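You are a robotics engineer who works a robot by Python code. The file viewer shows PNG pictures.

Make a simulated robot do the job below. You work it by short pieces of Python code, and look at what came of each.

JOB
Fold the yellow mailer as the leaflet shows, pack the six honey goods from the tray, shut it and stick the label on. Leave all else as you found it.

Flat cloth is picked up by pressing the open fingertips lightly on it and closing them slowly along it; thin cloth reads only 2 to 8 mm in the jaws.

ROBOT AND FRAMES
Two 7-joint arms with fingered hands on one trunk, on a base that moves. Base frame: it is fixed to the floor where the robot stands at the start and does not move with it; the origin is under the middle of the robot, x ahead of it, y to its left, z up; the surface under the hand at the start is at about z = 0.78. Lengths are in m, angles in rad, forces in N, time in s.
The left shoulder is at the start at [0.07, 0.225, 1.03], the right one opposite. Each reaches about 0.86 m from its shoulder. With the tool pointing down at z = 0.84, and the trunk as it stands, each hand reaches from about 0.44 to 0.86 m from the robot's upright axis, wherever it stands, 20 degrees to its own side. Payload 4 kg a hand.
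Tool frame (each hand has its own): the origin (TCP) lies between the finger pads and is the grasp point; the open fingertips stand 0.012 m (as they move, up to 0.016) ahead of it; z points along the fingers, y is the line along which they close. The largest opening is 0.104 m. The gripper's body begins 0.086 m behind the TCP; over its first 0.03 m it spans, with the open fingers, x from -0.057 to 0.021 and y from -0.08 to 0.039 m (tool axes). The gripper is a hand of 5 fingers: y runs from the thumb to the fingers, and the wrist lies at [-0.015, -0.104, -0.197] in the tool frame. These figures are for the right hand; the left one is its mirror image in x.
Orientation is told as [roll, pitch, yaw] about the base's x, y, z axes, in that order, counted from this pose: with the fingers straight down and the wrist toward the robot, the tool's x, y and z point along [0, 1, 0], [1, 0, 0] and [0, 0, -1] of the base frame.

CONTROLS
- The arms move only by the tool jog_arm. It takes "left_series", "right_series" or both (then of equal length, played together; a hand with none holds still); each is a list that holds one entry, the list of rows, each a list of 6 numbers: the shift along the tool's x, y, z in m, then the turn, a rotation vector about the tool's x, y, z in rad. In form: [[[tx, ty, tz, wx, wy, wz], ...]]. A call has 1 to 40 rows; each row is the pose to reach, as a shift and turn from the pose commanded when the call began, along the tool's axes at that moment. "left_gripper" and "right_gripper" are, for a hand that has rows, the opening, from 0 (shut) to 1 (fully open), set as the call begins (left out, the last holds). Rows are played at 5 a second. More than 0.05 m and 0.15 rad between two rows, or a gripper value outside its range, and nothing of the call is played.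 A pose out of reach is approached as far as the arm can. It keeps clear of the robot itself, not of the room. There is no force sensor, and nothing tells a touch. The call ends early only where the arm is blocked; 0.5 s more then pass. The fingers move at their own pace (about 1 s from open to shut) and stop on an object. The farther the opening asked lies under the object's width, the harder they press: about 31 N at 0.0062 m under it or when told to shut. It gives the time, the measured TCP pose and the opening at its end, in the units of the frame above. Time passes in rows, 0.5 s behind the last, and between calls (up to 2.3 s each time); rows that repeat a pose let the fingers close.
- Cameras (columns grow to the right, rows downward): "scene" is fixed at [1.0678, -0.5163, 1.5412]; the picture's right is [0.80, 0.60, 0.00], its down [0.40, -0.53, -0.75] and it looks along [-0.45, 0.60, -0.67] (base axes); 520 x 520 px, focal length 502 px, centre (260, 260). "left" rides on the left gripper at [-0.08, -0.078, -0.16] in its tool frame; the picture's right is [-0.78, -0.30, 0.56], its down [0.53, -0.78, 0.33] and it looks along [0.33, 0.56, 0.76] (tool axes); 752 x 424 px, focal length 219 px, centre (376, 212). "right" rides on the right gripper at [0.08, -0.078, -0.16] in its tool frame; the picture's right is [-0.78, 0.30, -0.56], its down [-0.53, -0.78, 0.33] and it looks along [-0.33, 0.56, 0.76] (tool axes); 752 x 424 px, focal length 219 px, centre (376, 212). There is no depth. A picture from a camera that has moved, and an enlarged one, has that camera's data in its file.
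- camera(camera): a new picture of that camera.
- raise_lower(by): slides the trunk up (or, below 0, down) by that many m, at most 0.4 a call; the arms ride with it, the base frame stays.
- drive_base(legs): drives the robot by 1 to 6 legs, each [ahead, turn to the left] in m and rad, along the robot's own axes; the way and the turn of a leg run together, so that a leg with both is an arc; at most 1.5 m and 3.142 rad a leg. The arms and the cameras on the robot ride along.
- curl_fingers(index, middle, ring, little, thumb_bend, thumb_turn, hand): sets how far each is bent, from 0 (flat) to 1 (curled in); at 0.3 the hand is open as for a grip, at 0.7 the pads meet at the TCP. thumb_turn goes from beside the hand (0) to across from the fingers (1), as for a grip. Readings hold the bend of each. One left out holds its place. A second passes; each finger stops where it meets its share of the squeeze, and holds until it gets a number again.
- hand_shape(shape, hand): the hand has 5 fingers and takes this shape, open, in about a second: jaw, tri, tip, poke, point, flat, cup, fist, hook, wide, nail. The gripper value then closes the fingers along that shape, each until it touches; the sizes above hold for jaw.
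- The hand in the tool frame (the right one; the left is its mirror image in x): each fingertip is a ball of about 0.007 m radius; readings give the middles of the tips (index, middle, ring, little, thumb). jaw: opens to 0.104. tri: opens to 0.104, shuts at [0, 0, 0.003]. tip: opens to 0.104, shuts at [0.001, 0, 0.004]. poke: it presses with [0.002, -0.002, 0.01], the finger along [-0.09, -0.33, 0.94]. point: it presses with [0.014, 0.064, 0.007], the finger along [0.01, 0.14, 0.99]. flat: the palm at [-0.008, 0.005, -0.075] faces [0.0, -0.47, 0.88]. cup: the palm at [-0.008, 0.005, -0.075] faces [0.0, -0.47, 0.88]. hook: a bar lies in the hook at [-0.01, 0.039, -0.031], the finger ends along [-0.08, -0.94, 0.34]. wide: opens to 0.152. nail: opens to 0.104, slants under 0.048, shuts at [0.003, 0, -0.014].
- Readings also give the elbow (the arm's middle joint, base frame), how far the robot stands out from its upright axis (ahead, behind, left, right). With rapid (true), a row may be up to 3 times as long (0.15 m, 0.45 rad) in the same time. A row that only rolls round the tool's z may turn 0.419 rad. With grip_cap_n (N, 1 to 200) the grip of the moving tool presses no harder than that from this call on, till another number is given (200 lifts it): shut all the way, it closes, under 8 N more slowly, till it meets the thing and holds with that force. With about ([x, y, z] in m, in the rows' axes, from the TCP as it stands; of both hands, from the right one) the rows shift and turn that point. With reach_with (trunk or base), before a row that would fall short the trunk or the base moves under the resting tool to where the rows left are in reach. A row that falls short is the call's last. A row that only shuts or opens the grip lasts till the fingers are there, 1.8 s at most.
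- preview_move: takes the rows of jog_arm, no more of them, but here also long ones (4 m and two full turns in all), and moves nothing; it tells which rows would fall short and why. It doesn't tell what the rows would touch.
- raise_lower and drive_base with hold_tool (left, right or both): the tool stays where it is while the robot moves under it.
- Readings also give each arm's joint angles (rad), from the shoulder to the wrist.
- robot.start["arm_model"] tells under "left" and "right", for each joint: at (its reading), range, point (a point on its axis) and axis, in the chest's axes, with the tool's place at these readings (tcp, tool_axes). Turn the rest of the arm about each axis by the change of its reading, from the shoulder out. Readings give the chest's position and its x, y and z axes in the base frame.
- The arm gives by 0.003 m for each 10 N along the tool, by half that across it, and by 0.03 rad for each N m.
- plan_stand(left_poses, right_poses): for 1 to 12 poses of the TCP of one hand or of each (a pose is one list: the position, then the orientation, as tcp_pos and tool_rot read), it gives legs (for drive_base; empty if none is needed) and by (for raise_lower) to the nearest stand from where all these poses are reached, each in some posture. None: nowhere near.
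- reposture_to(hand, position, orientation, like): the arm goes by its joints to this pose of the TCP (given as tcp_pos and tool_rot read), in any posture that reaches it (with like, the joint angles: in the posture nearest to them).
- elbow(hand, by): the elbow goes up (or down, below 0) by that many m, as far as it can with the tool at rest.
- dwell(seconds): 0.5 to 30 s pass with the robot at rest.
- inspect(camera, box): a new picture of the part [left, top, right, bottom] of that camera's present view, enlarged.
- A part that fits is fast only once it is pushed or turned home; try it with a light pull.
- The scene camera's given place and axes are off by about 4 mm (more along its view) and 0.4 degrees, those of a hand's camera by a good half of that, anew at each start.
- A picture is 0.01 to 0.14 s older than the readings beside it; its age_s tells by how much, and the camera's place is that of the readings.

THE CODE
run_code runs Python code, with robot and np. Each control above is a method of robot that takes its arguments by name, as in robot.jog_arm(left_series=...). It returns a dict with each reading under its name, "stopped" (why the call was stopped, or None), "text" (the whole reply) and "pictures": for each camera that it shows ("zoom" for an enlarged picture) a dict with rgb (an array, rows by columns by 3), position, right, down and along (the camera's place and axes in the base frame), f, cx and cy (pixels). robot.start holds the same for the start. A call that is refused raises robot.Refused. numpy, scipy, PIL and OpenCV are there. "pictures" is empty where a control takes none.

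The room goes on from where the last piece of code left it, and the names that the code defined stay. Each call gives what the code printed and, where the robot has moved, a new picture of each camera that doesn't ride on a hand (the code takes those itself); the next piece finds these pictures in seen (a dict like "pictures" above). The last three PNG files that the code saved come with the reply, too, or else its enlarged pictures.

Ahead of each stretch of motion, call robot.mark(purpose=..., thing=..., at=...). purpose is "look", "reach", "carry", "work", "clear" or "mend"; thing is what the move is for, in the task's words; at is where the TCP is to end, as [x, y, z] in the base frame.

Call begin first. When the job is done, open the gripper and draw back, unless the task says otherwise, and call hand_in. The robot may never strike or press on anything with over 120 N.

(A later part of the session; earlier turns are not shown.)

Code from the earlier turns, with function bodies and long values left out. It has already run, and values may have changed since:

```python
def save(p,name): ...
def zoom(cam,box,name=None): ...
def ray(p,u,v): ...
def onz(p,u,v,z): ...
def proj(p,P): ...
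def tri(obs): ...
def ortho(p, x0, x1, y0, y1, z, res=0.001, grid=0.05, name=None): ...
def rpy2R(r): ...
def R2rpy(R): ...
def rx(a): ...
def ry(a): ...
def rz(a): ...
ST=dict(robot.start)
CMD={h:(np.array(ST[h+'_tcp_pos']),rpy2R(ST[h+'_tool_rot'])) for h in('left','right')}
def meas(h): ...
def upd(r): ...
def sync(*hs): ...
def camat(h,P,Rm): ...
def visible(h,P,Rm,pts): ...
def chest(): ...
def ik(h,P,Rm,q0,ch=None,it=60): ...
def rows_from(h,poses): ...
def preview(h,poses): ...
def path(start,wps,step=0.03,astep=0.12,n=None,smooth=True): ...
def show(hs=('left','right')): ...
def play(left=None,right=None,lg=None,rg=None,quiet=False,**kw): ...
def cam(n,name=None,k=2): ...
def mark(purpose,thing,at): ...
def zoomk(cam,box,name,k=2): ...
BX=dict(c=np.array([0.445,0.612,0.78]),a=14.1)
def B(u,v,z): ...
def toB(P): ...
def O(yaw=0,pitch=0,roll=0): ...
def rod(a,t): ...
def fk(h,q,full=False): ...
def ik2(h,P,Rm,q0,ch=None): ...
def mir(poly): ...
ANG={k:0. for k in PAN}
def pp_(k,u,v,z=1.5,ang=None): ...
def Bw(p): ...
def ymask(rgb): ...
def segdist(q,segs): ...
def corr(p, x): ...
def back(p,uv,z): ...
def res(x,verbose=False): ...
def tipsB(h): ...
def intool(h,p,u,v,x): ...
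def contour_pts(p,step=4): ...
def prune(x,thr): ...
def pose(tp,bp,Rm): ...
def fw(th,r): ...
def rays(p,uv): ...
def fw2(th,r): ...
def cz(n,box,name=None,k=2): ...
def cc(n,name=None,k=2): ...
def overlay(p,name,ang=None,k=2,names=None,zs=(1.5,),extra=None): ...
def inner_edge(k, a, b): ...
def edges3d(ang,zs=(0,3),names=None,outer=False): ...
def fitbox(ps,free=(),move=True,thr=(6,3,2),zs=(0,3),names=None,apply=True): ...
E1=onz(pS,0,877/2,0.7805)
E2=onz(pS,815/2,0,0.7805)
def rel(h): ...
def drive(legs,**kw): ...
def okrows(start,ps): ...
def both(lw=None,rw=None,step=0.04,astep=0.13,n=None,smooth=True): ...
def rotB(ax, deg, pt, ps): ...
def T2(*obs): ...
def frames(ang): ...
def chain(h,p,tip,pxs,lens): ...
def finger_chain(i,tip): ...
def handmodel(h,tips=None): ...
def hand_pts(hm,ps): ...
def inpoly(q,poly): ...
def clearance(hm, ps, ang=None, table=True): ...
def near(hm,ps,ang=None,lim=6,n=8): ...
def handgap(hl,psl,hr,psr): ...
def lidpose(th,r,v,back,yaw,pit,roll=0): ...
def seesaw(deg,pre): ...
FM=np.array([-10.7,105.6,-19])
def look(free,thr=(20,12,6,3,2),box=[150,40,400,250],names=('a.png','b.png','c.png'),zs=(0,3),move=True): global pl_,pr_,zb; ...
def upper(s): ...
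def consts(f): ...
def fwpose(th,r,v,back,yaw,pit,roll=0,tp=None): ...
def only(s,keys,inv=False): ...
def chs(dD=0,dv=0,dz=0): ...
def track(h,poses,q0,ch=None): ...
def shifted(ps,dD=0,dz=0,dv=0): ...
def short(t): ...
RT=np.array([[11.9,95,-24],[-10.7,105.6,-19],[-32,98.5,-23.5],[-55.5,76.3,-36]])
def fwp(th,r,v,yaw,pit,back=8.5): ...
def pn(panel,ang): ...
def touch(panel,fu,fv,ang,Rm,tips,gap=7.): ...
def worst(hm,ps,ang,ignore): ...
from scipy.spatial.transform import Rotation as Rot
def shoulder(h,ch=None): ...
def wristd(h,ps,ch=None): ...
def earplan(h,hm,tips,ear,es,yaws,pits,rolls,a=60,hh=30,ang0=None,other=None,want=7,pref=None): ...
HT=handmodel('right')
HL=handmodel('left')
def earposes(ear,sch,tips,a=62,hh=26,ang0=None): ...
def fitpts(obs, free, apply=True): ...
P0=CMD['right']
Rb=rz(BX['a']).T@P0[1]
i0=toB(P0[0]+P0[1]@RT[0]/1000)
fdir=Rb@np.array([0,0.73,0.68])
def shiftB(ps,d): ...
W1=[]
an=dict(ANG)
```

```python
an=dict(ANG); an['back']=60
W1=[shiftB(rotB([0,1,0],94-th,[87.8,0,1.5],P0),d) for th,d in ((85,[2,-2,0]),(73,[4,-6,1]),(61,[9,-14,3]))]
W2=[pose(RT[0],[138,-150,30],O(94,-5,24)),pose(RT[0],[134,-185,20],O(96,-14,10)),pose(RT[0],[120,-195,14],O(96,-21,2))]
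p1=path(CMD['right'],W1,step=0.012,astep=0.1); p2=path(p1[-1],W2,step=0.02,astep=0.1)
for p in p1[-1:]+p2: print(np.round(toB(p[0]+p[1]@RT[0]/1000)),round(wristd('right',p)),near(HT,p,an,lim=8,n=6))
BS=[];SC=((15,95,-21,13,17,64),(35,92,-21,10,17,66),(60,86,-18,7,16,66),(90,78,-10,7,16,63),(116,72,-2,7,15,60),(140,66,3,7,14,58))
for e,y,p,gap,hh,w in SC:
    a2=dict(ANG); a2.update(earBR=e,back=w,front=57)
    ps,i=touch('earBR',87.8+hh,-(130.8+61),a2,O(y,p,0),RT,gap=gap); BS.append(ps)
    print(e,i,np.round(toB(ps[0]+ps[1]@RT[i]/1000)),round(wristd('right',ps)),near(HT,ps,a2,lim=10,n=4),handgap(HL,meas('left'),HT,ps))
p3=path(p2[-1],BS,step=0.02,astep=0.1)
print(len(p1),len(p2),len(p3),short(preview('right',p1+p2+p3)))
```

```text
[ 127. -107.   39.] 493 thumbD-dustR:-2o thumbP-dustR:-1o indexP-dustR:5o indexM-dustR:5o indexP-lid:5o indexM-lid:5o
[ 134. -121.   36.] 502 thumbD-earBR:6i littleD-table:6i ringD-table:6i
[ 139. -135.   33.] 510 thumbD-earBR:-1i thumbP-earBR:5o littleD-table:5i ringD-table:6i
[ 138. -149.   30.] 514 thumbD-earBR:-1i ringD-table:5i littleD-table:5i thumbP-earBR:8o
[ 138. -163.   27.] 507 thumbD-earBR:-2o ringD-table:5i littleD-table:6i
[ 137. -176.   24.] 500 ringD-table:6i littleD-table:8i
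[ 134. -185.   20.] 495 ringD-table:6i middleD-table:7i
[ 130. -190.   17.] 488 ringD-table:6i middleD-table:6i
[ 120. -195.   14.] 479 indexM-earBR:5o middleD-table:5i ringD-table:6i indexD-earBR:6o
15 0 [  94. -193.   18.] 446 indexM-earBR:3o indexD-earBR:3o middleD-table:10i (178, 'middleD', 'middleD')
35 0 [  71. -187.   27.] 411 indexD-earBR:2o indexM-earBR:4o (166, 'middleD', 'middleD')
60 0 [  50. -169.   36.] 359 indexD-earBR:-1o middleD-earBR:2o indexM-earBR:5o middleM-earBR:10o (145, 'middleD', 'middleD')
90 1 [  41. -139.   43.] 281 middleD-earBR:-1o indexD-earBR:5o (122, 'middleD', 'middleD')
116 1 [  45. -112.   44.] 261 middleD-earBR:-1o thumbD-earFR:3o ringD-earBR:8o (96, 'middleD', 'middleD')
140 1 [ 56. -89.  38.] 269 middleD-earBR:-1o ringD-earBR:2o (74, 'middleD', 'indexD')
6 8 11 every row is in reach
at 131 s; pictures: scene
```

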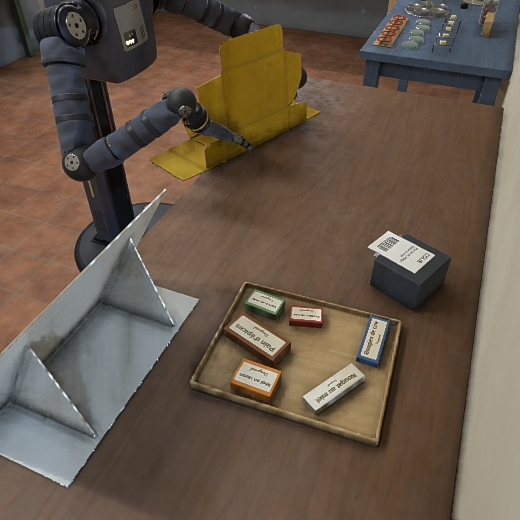

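```python
W2=[pose(RT[0],[137,-150,45],O(94,-2,28)),pose(RT[0],[138,-200,34],O(96,-8,20)),pose(RT[0],[134,-206,19],O(96,-18,6)),pose(RT[0],[121,-195,14],O(96,-21,2))]
p2=path(p1[-1],W2,step=0.022,astep=0.11)
bad=[near(HT,p,an,lim=3,n=3) for p in p2]; print(bad)
t=preview('right',p1+p2); print(short(t))
if t.startswith('every') and not any('thumb' in b and '-ear' in b for b in bad):
    Lh=(CMD['left'][0]+np.array([0,0,-0.006]),CMD['left'][1])
    mark('mend','mailer back right ear',p2[-1][0])
    play(left=[Lh],right=p1+p2)
    ANG.update(back=62)
    look(('back','lid','front','dustR','earBR'),thr=(30,20,12,6,3,2),box=[130,10,350,230])
    print({k:round(float(v),1) for k,v in ANG.items() if v}); print(tipsB('right')[:3],tipsB('left'))
```

```text
['', '', '', '', '', '', '', '', '']
every row is in reach
left tcp [0.1754 0.6841 0.7343] rpy [  0.9 -19.7 -91.1] err mm [ 1.  -3.8 13.5] deg [-3.7 -0.8  0.2] gap 0.0959 q [ 0.84  0.73 -1.18  1.36  2.11 -1.17 -1.61]
right tcp [0.2546 0.3112 0.7358] rpy [  1.7 -21.1  88.6] err mm [-0.5 -0.7 -1.6] deg [ 0.1 -0.3  0.2] gap 0.0498 q [ 0.11  0.61 -0.01  1.57 -1.55  1.41  1.84]
fit dxy,da [-2.   -1.03 -0.65] {'back': 58.0, 'lid': 2.8, 'front': 53.9, 'dustR': 40.9, 'earBR': 2.0} n [233, 262, 161] of [341, 367, 426] med 0.42
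box [0.1508 0.6006 0.7802] -8.37 edge u 100.0 -106.0
{'front': 53.9, 'back': 58.0, 'lid': 2.8, 'earFR': 79.0, 'earBR': 2.0, 'dustR': 40.9}
[[ 123.3227 -191.9699   12.722 ]
 [ 145.6722 -179.549    11.9437]
 [ 168.1249 -186.0466   11.8149]] [[ 10.8856   2.0833   8.5751]
 [ 34.2724  -5.2343   7.6116]
 [ 54.6267   6.914    9.1641]
 [ 74.0545  33.9497  14.3379]
 [-24.9931  44.105   16.4034]]
at 135 s; pictures: scene, a.png, b.png, c.png
```

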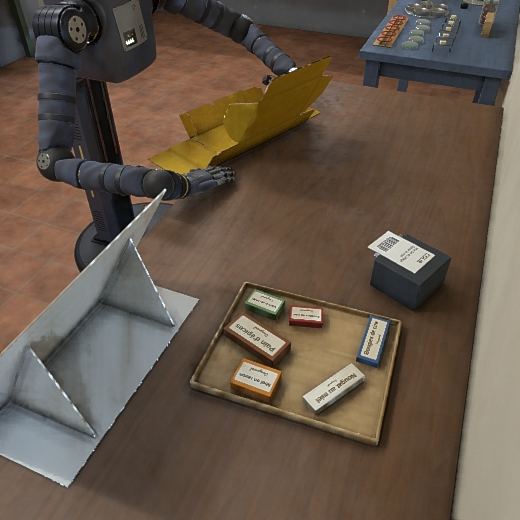

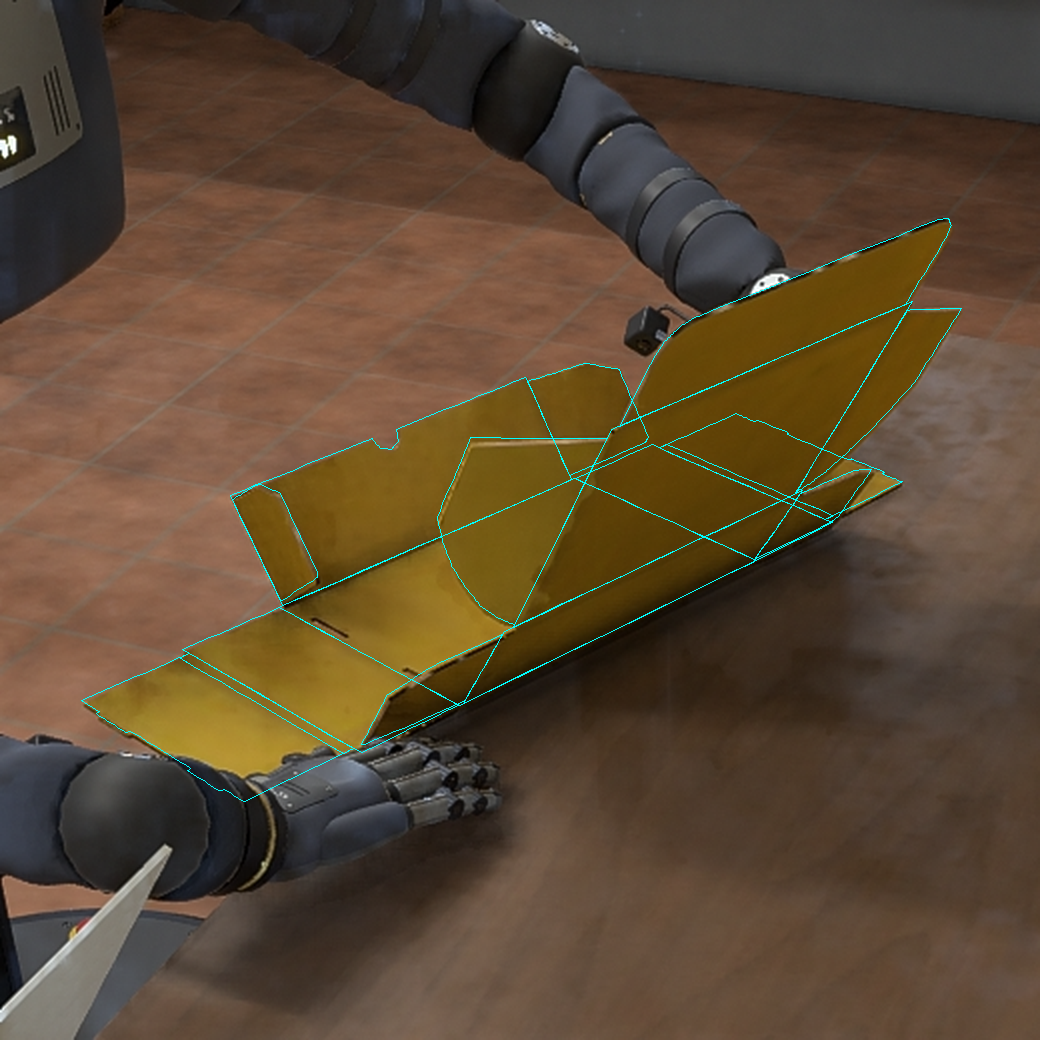

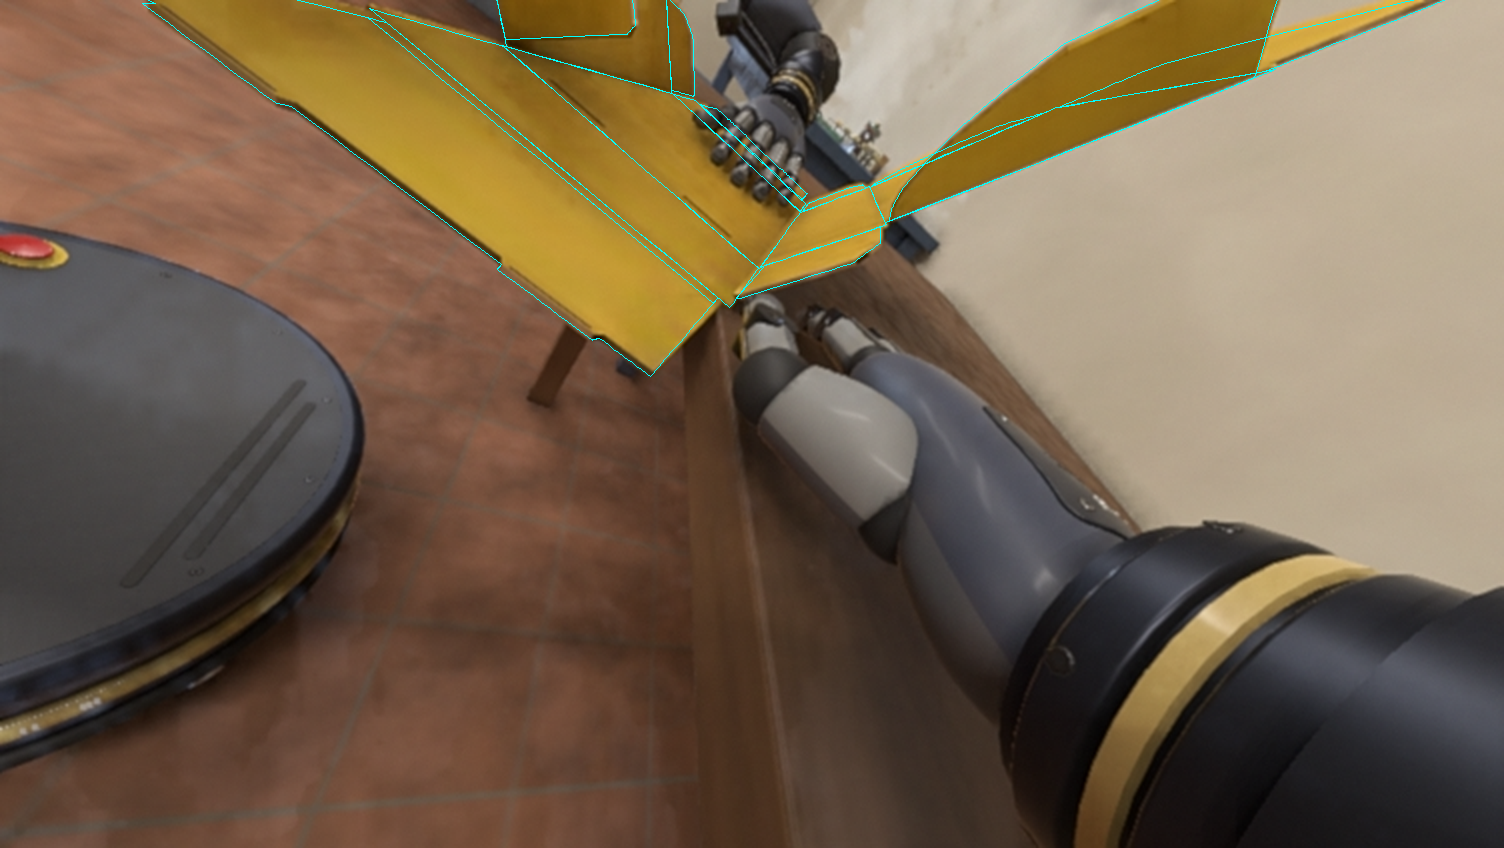

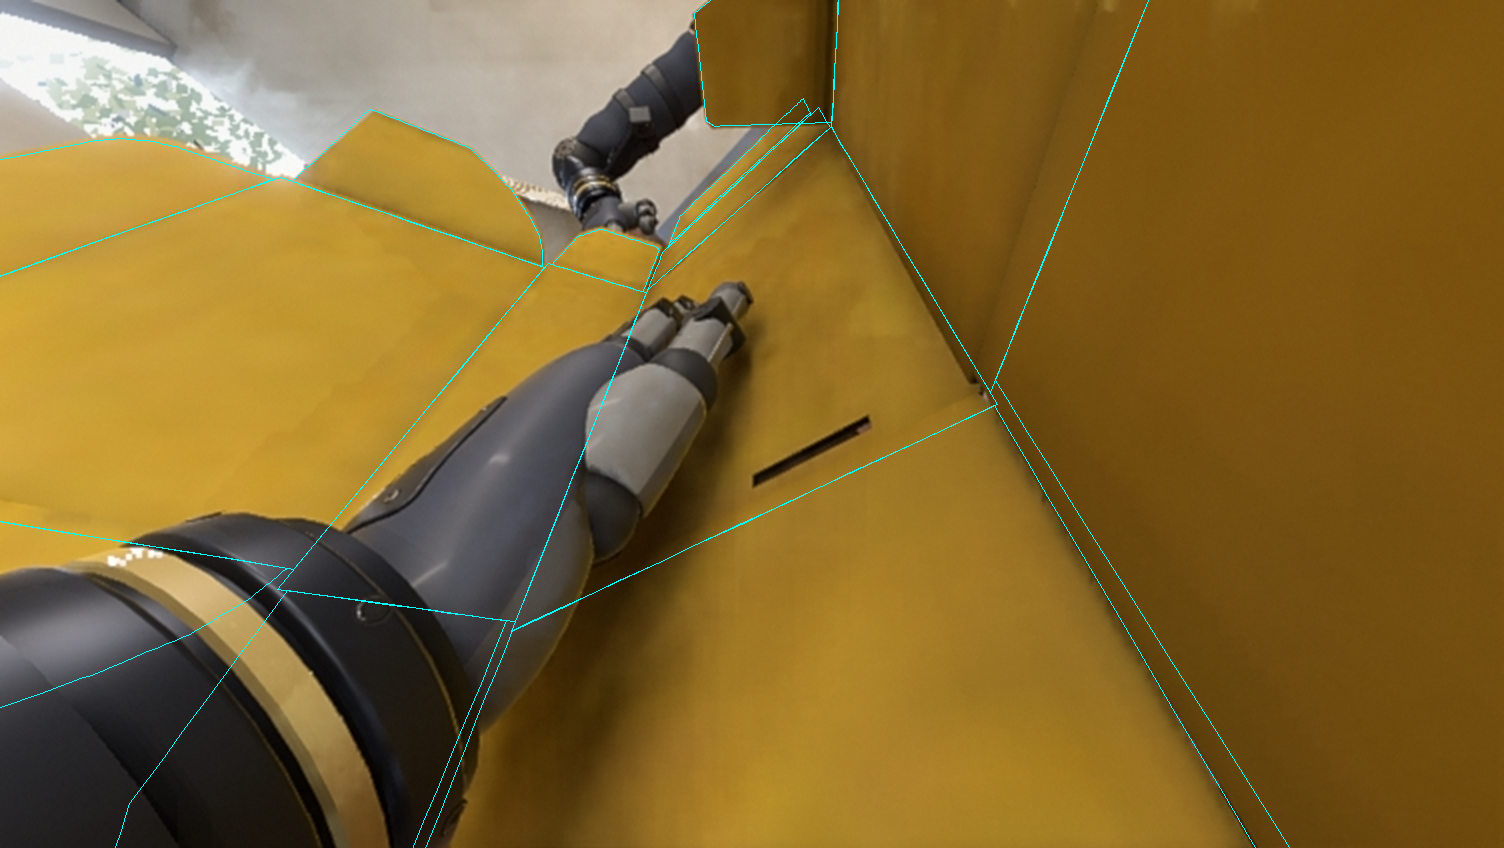

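```python
BS=[];SC=((15,95,-21,13,17,62),(35,92,-21,10,17,64),(58,88,-18,7,16,64))
for e,y,p,gap,hh,w in SC:
    a2=dict(ANG); a2.update(earBR=e,back=w)
    ps,i=touch('earBR',87.8+hh,-(130.8+62),a2,O(y,p,0),RT,gap=gap); BS.append(ps)
p3=path(CMD['right'],BS,step=0.016,astep=0.1)
mark('work','mailer back right ear',p3[-1][0])
play(right=p3)
ANG.update(back=65,earBR=50)
look(('back','lid','earBR'),thr=(30,20,12,6,3,2),box=[130,60,310,240])
print({k:round(float(v),1) for k,v in ANG.items() if v}); print(tipsB('right')[:3])
```

```text
right tcp [0.1736 0.3394 0.7634] rpy [  0.  -17.8  79.7] err mm [-0.1 -1.  -1.5] deg [-0.2  0.   0.1] gap 0.0495 q [-0.22  0.6   0.09  2.07 -1.75  1.22  2.16]
fit dxy,da [ 1.14  0.42 -0.03] {'back': 59.1, 'lid': 1.4, 'earBR': 58.2} n [235, 319, 178] of [378, 392, 490] med 0.46
box [0.1519 0.6011 0.7802] -8.4 edge u 99.0 -107.0
{'front': 53.9, 'back': 59.1, 'lid': 1.4, 'earFR': 79.0, 'earBR': 58.2, 'dustR': 40.9}
[[  50.7944 -171.4919   34.0997]
 [  74.114  -162.2289   34.5927]
 [  95.1926 -172.2829   35.5787]]
at 137 s; pictures: scene, a.png, b.png, c.png
```

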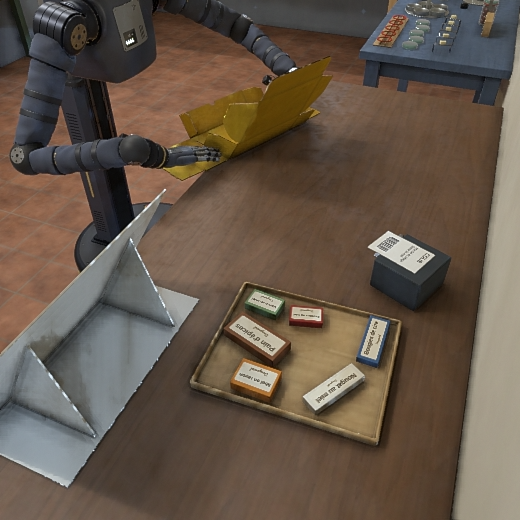

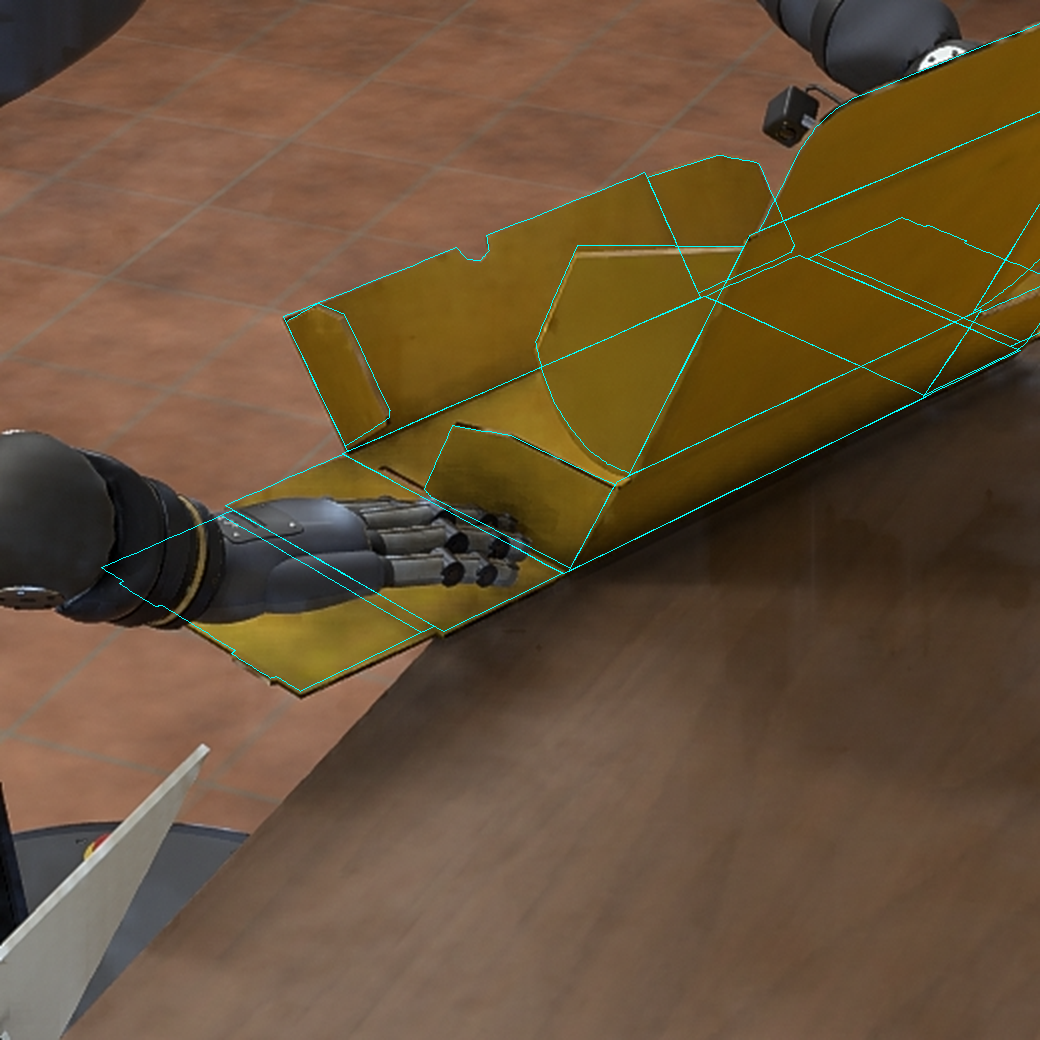

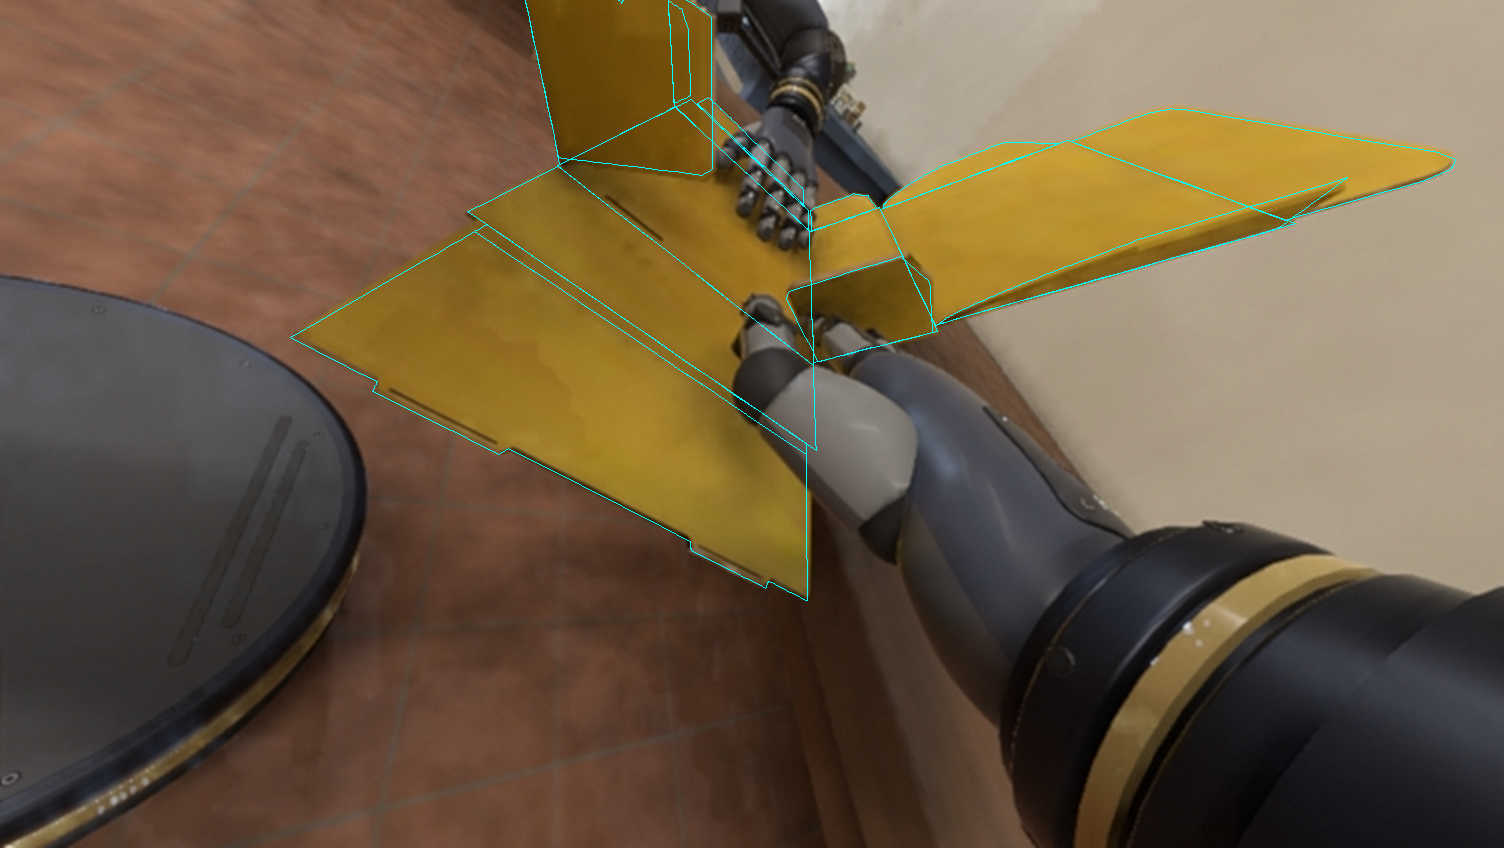

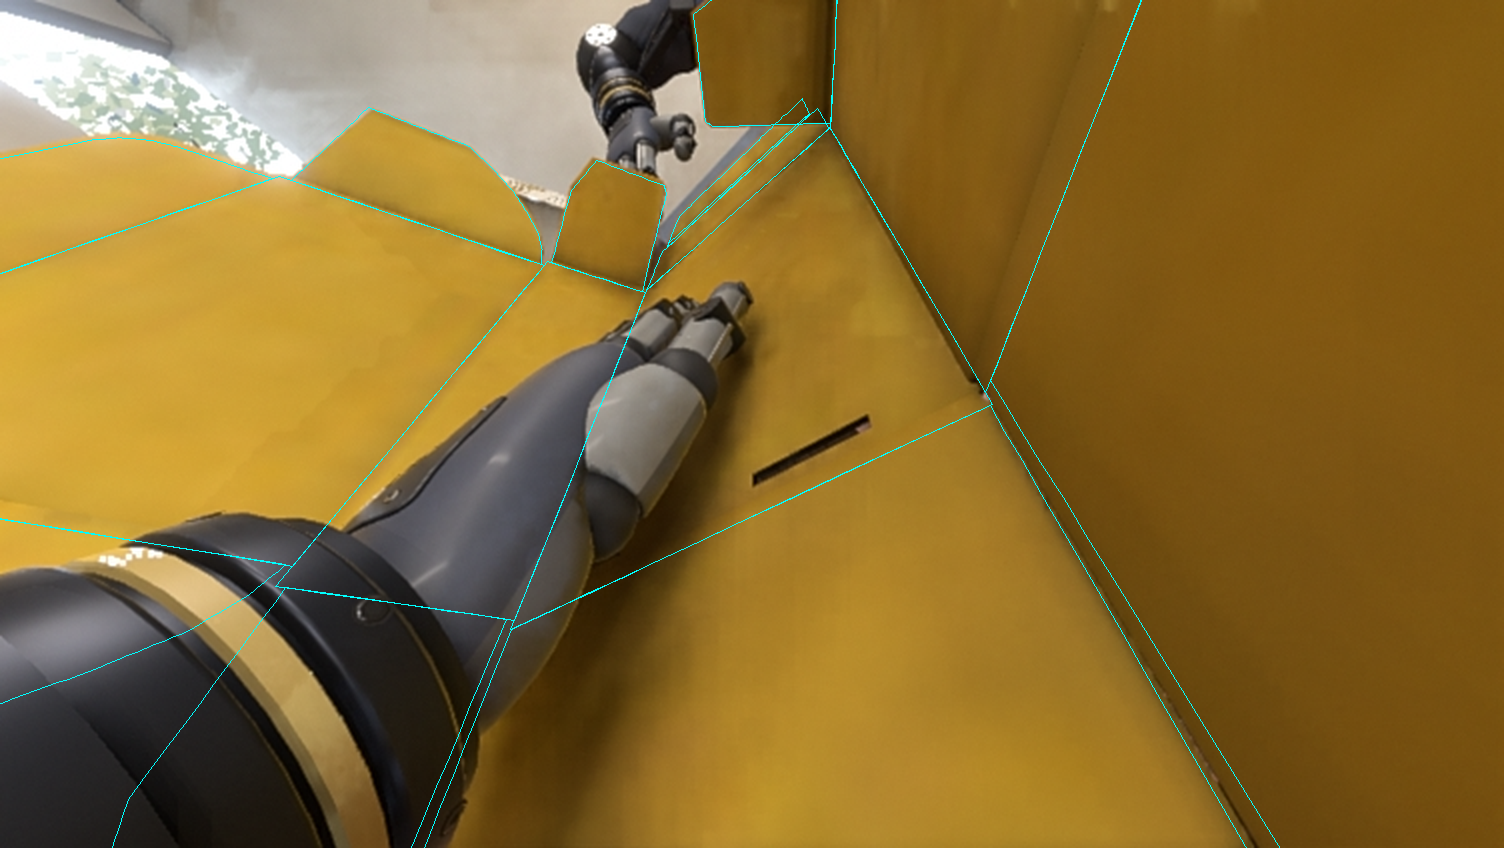

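```python
BS=[];SC=((78,86,-14,7,17,59),(100,83,-7,7,17,58),(122,80,0,7,16,57),(143,76,5,7,15,56))
for e,y,p,gap,hh,w in SC:
    a2=dict(ANG); a2.update(earBR=e,back=w)
    ps,i=touch('earBR',87.8+hh,-(130.8+62),a2,O(y,p,0),RT,gap=gap); BS.append(ps)
    print(e,i,np.round(toB(ps[0]+ps[1]@RT[i]/1000)),round(wristd('right',ps)),near(HT,ps,a2,lim=10,n=4),handgap(HL,meas('left'),HT,ps))
p3=path(CMD['right'],BS,step=0.018,astep=0.1)
t=preview('right',p3); print(short(t))
if t.startswith('every'):
    mark('work','mailer back right ear',p3[-1][0])
    play(right=p3)
    ANG.update(back=56,earBR=142)
    look(('back','lid','earBR'),thr=(20,12,6,3,2),box=[130,60,310,240])
    print({k:round(float(v),1) for k,v in ANG.items() if v}); print(tipsB('right')[:3])
```

```text
78 1 [  46. -152.   46.] 315 middleD-earBR:-1o indexD-earBR:5o middleM-earBR:10o (136, 'middleD', 'middleD')
100 1 [  44. -128.   49.] 289 middleD-earBR:-1o ringD-earBR:9o (114, 'middleD', 'middleD')
122 1 [  49. -105.   46.] 283 middleD-earBR:-1o ringD-earBR:3o (91, 'middleD', 'middleD')
143 2 [ 60. -86.  39.] 284 ringD-earBR:1o middleD-earBR:3o (58, 'middleD', 'middleD')
every row is in reach
right tcp [0.1316 0.4245 0.8029] rpy [-0.4  5.3 67.7] err mm [ 1.1 -2.  -1. ] deg [-0.4 -0.3  0.1] gap 0.0497 q [ 0.13  0.45 -0.4   2.35 -2.46  1.66  3.  ]
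fit dxy,da [ 0.26 -0.85  0.08] {'back': 55.5, 'lid': 4.1, 'earBR': 127.8} n [244, 342, 141] of [339, 568, 425] med 0.54
box [0.1522 0.6002 0.7802] -8.32 edge u 98.0 -107.0
{'front': 53.9, 'back': 55.5, 'lid': 4.1, 'earFR': 79.0, 'earBR': 127.8, 'dustR': 40.9}
[[ 16.9642 -78.5828  38.8614]
 [ 41.788  -75.5238  31.6695]
 [ 60.9408 -89.9192  37.2047]]
at 139 s; pictures: scene, a.png, b.png, c.png
```

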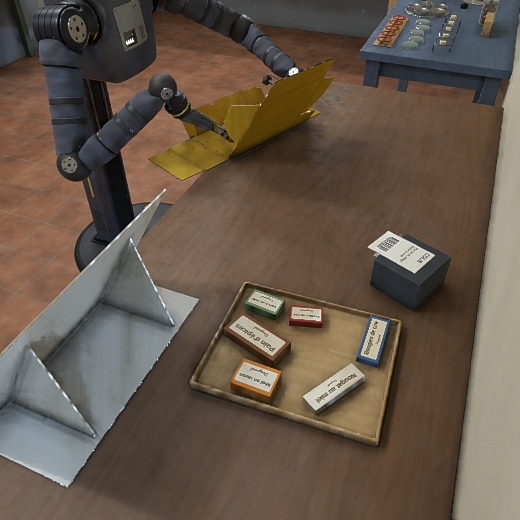

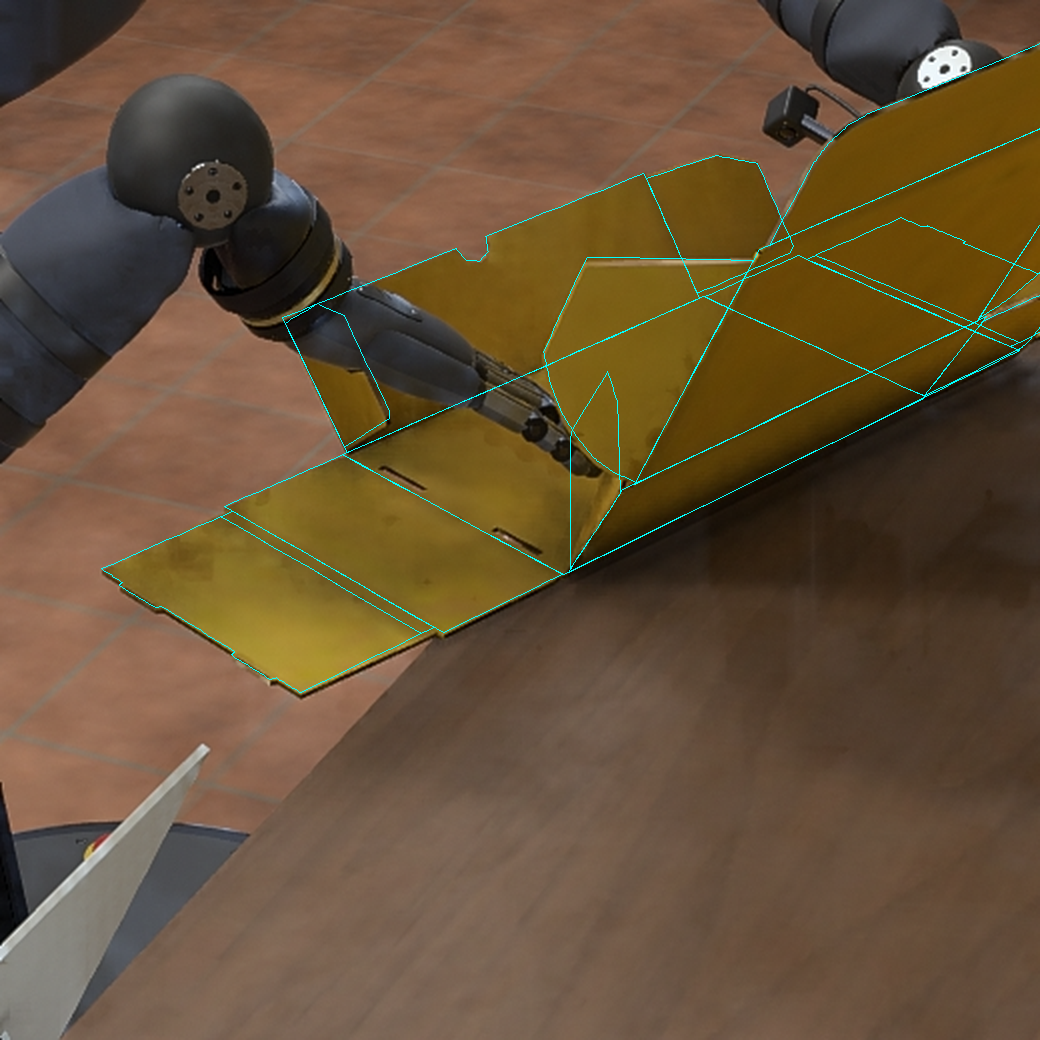

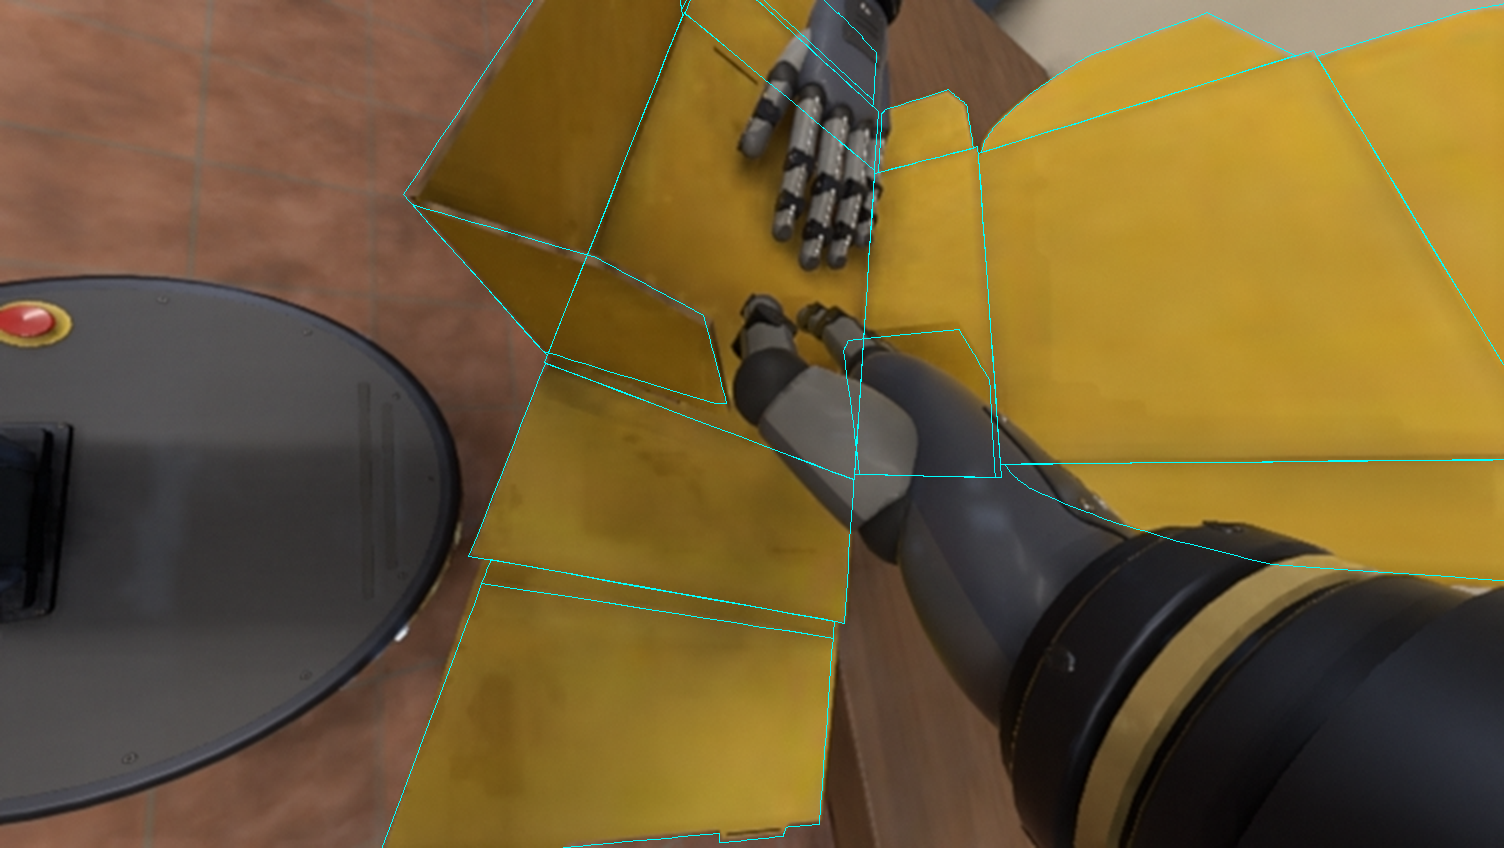

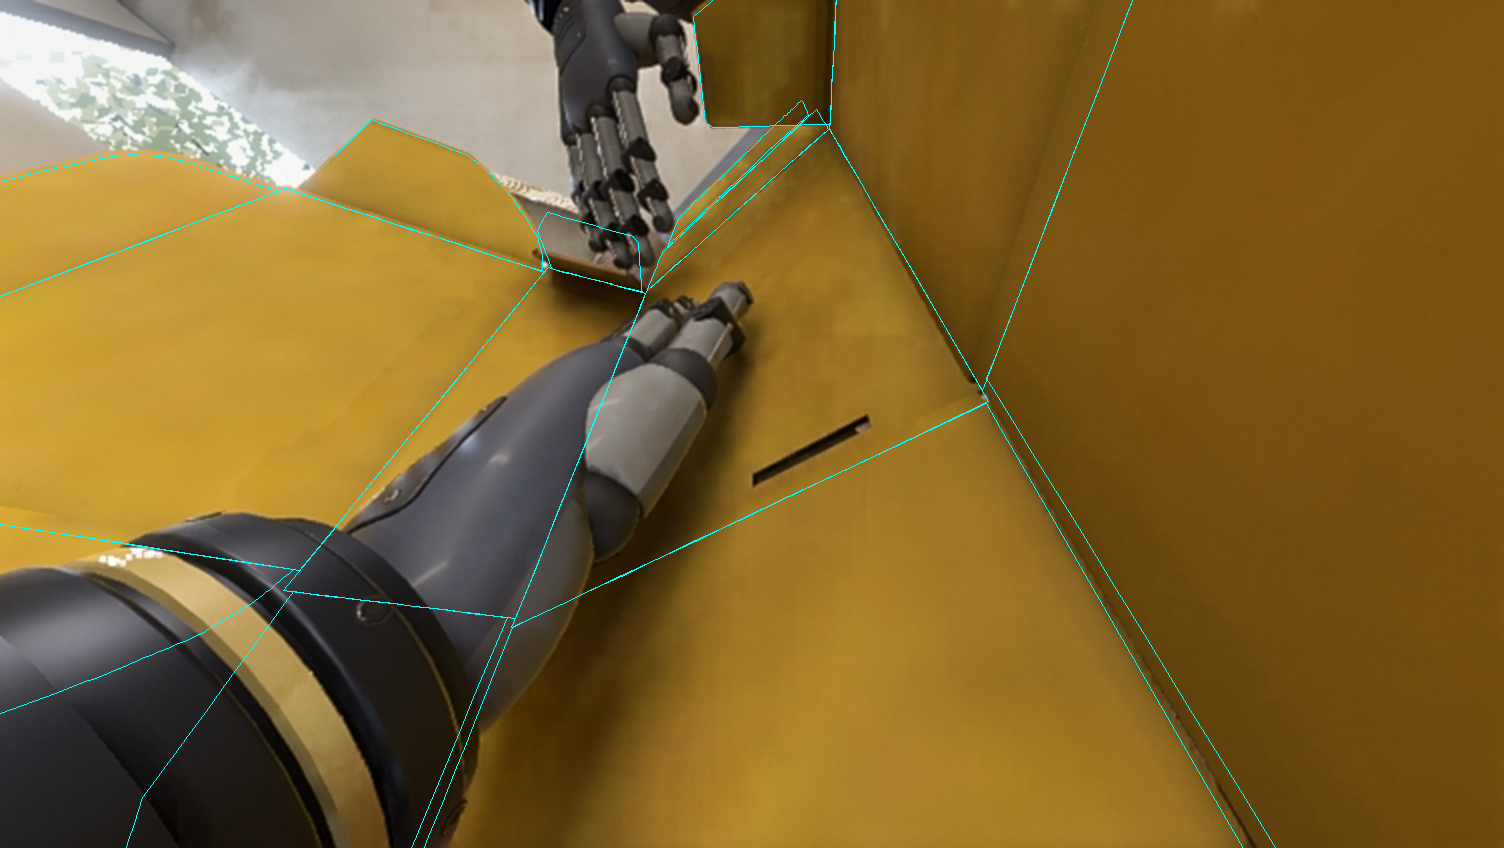

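```python
ANG['earBR']=145
REL=[]
for e,y,p,hh in ((122,80,-2,17),(100,84,-10,18),(80,87,-17,19),(62,89,-21,20)):
    a2=dict(ANG); a2.update(earBR=e,back=56)
    REL.append(touch('earBR',87.8+hh,-(130.8+62),a2,O(y,p,0),RT,gap=7)[0])
MID=pose(FM,[15,-255,85],O(92,-27))
JR=np.array([[6,59,3],[-11,59,4],[-28,60,0],[-43,57,-19],[0,-60,2.]])
HJ=handmodel('right',JR/1000)
print(HJ[1][[i for i,n in enumerate(HJ[0]) if n=='indexD'][-1]])
PS=[pose(JR[4],[-105,-345,-8],O(92,-42)),pose(JR[4],[-98,-275,-12],O(90,-50))]
p1=path(CMD['right'],REL,step=0.02,astep=0.1); p2=path(p1[-1],[MID],step=0.035); p3=path(MID,PS,step=0.03)
print(len(p1),len(p2),len(p3),short(preview('right',p1+p2+p3)))
an=dict(ANG); an['earBR']=83
for p in p2: print('flat',round(wristd('right',p)),near(HT,p,an,lim=15,n=3))
for p in [MID]+p3: print('jaw',round(wristd('right',p)),near(HJ,p,an,lim=15,n=3))
```

```text
[0.006 0.059 0.003]
6 3 7 every row is in reach
flat 350 
flat 348 
flat 350 
jaw 350 
jaw 329 
jaw 315 
jaw 306 
jaw 302 
jaw 304 
jaw 305 
jaw 311
at 139 s; pictures: scene
```

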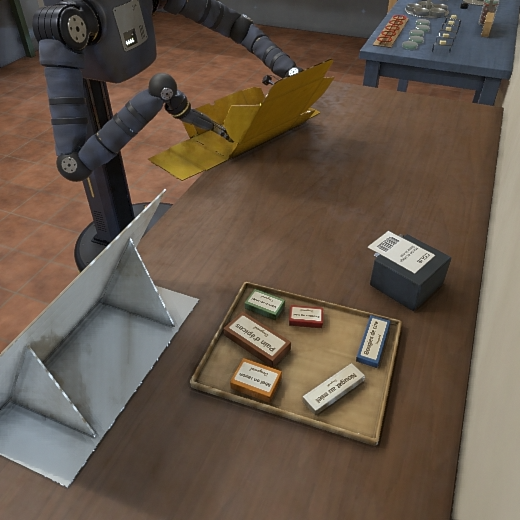

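```python
HJ=handmodel('right',JR)
for p in [MID]+p3: print('jaw',near(HJ,p,an,lim=15,n=3))
mark('clear','mailer back right ear',MID[0])
play(right=p1+p2,quiet=True)
r=robot.hand_shape(shape='jaw',hand='right'); upd(r)
print(np.array(ST['right_fingertips'])*1000,ST['right_bend']); show()
ANG.update(earBR=83)
look(('back','lid','front'),thr=(12,6,3,2),box=[140,80,280,200])
print({k:round(float(v),1) for k,v in ANG.items() if v})
```

```text
jaw 
jaw 
jaw 
jaw 
jaw 
jaw 
jaw 
jaw thumbP-inR:7i thumbD-inR:7i
[[  6.1  58.6   3.4]
 [-10.6  60.7   4.1]
 [-28.4  61.7  -0.8]
 [-45.6  61.5 -22.8]
 [  4.6 -51.8   4.2]] [0.3, 0.29, 0.28, 0.22, 0.32, 0.94]
left tcp [0.1754 0.6843 0.7341] rpy [  0.9 -19.5 -91. ] err mm [ 1.  -3.6 13.3] deg [-3.5 -0.8  0.3] gap 0.0959 q [ 0.84  0.73 -1.18  1.36  2.11 -1.17 -1.61]
right tcp [0.1104 0.2595 0.7983] rpy [ -0.1 -27.   83.9] err mm [ 0.4 -2.5 -2. ] deg [-0.  -0.   0.2] gap 0.0988 q [-0.56  0.61  0.48  2.11 -1.33  1.35  1.85]
fit dxy,da [-1.17  0.86  0.36] {'back': 55.2, 'lid': 2.6, 'front': 53.4} n [330, 147, 175] of [432, 274, 490] med 0.57
box [0.151  0.6011 0.7802] -7.96 edge u 98.0 -105.0
{'front': 53.4, 'back': 55.2, 'lid': 2.6, 'earFR': 79.0, 'earBR': 83.0, 'dustR': 40.9}
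at 143 s; pictures: scene, a.png, b.png, c.png
```

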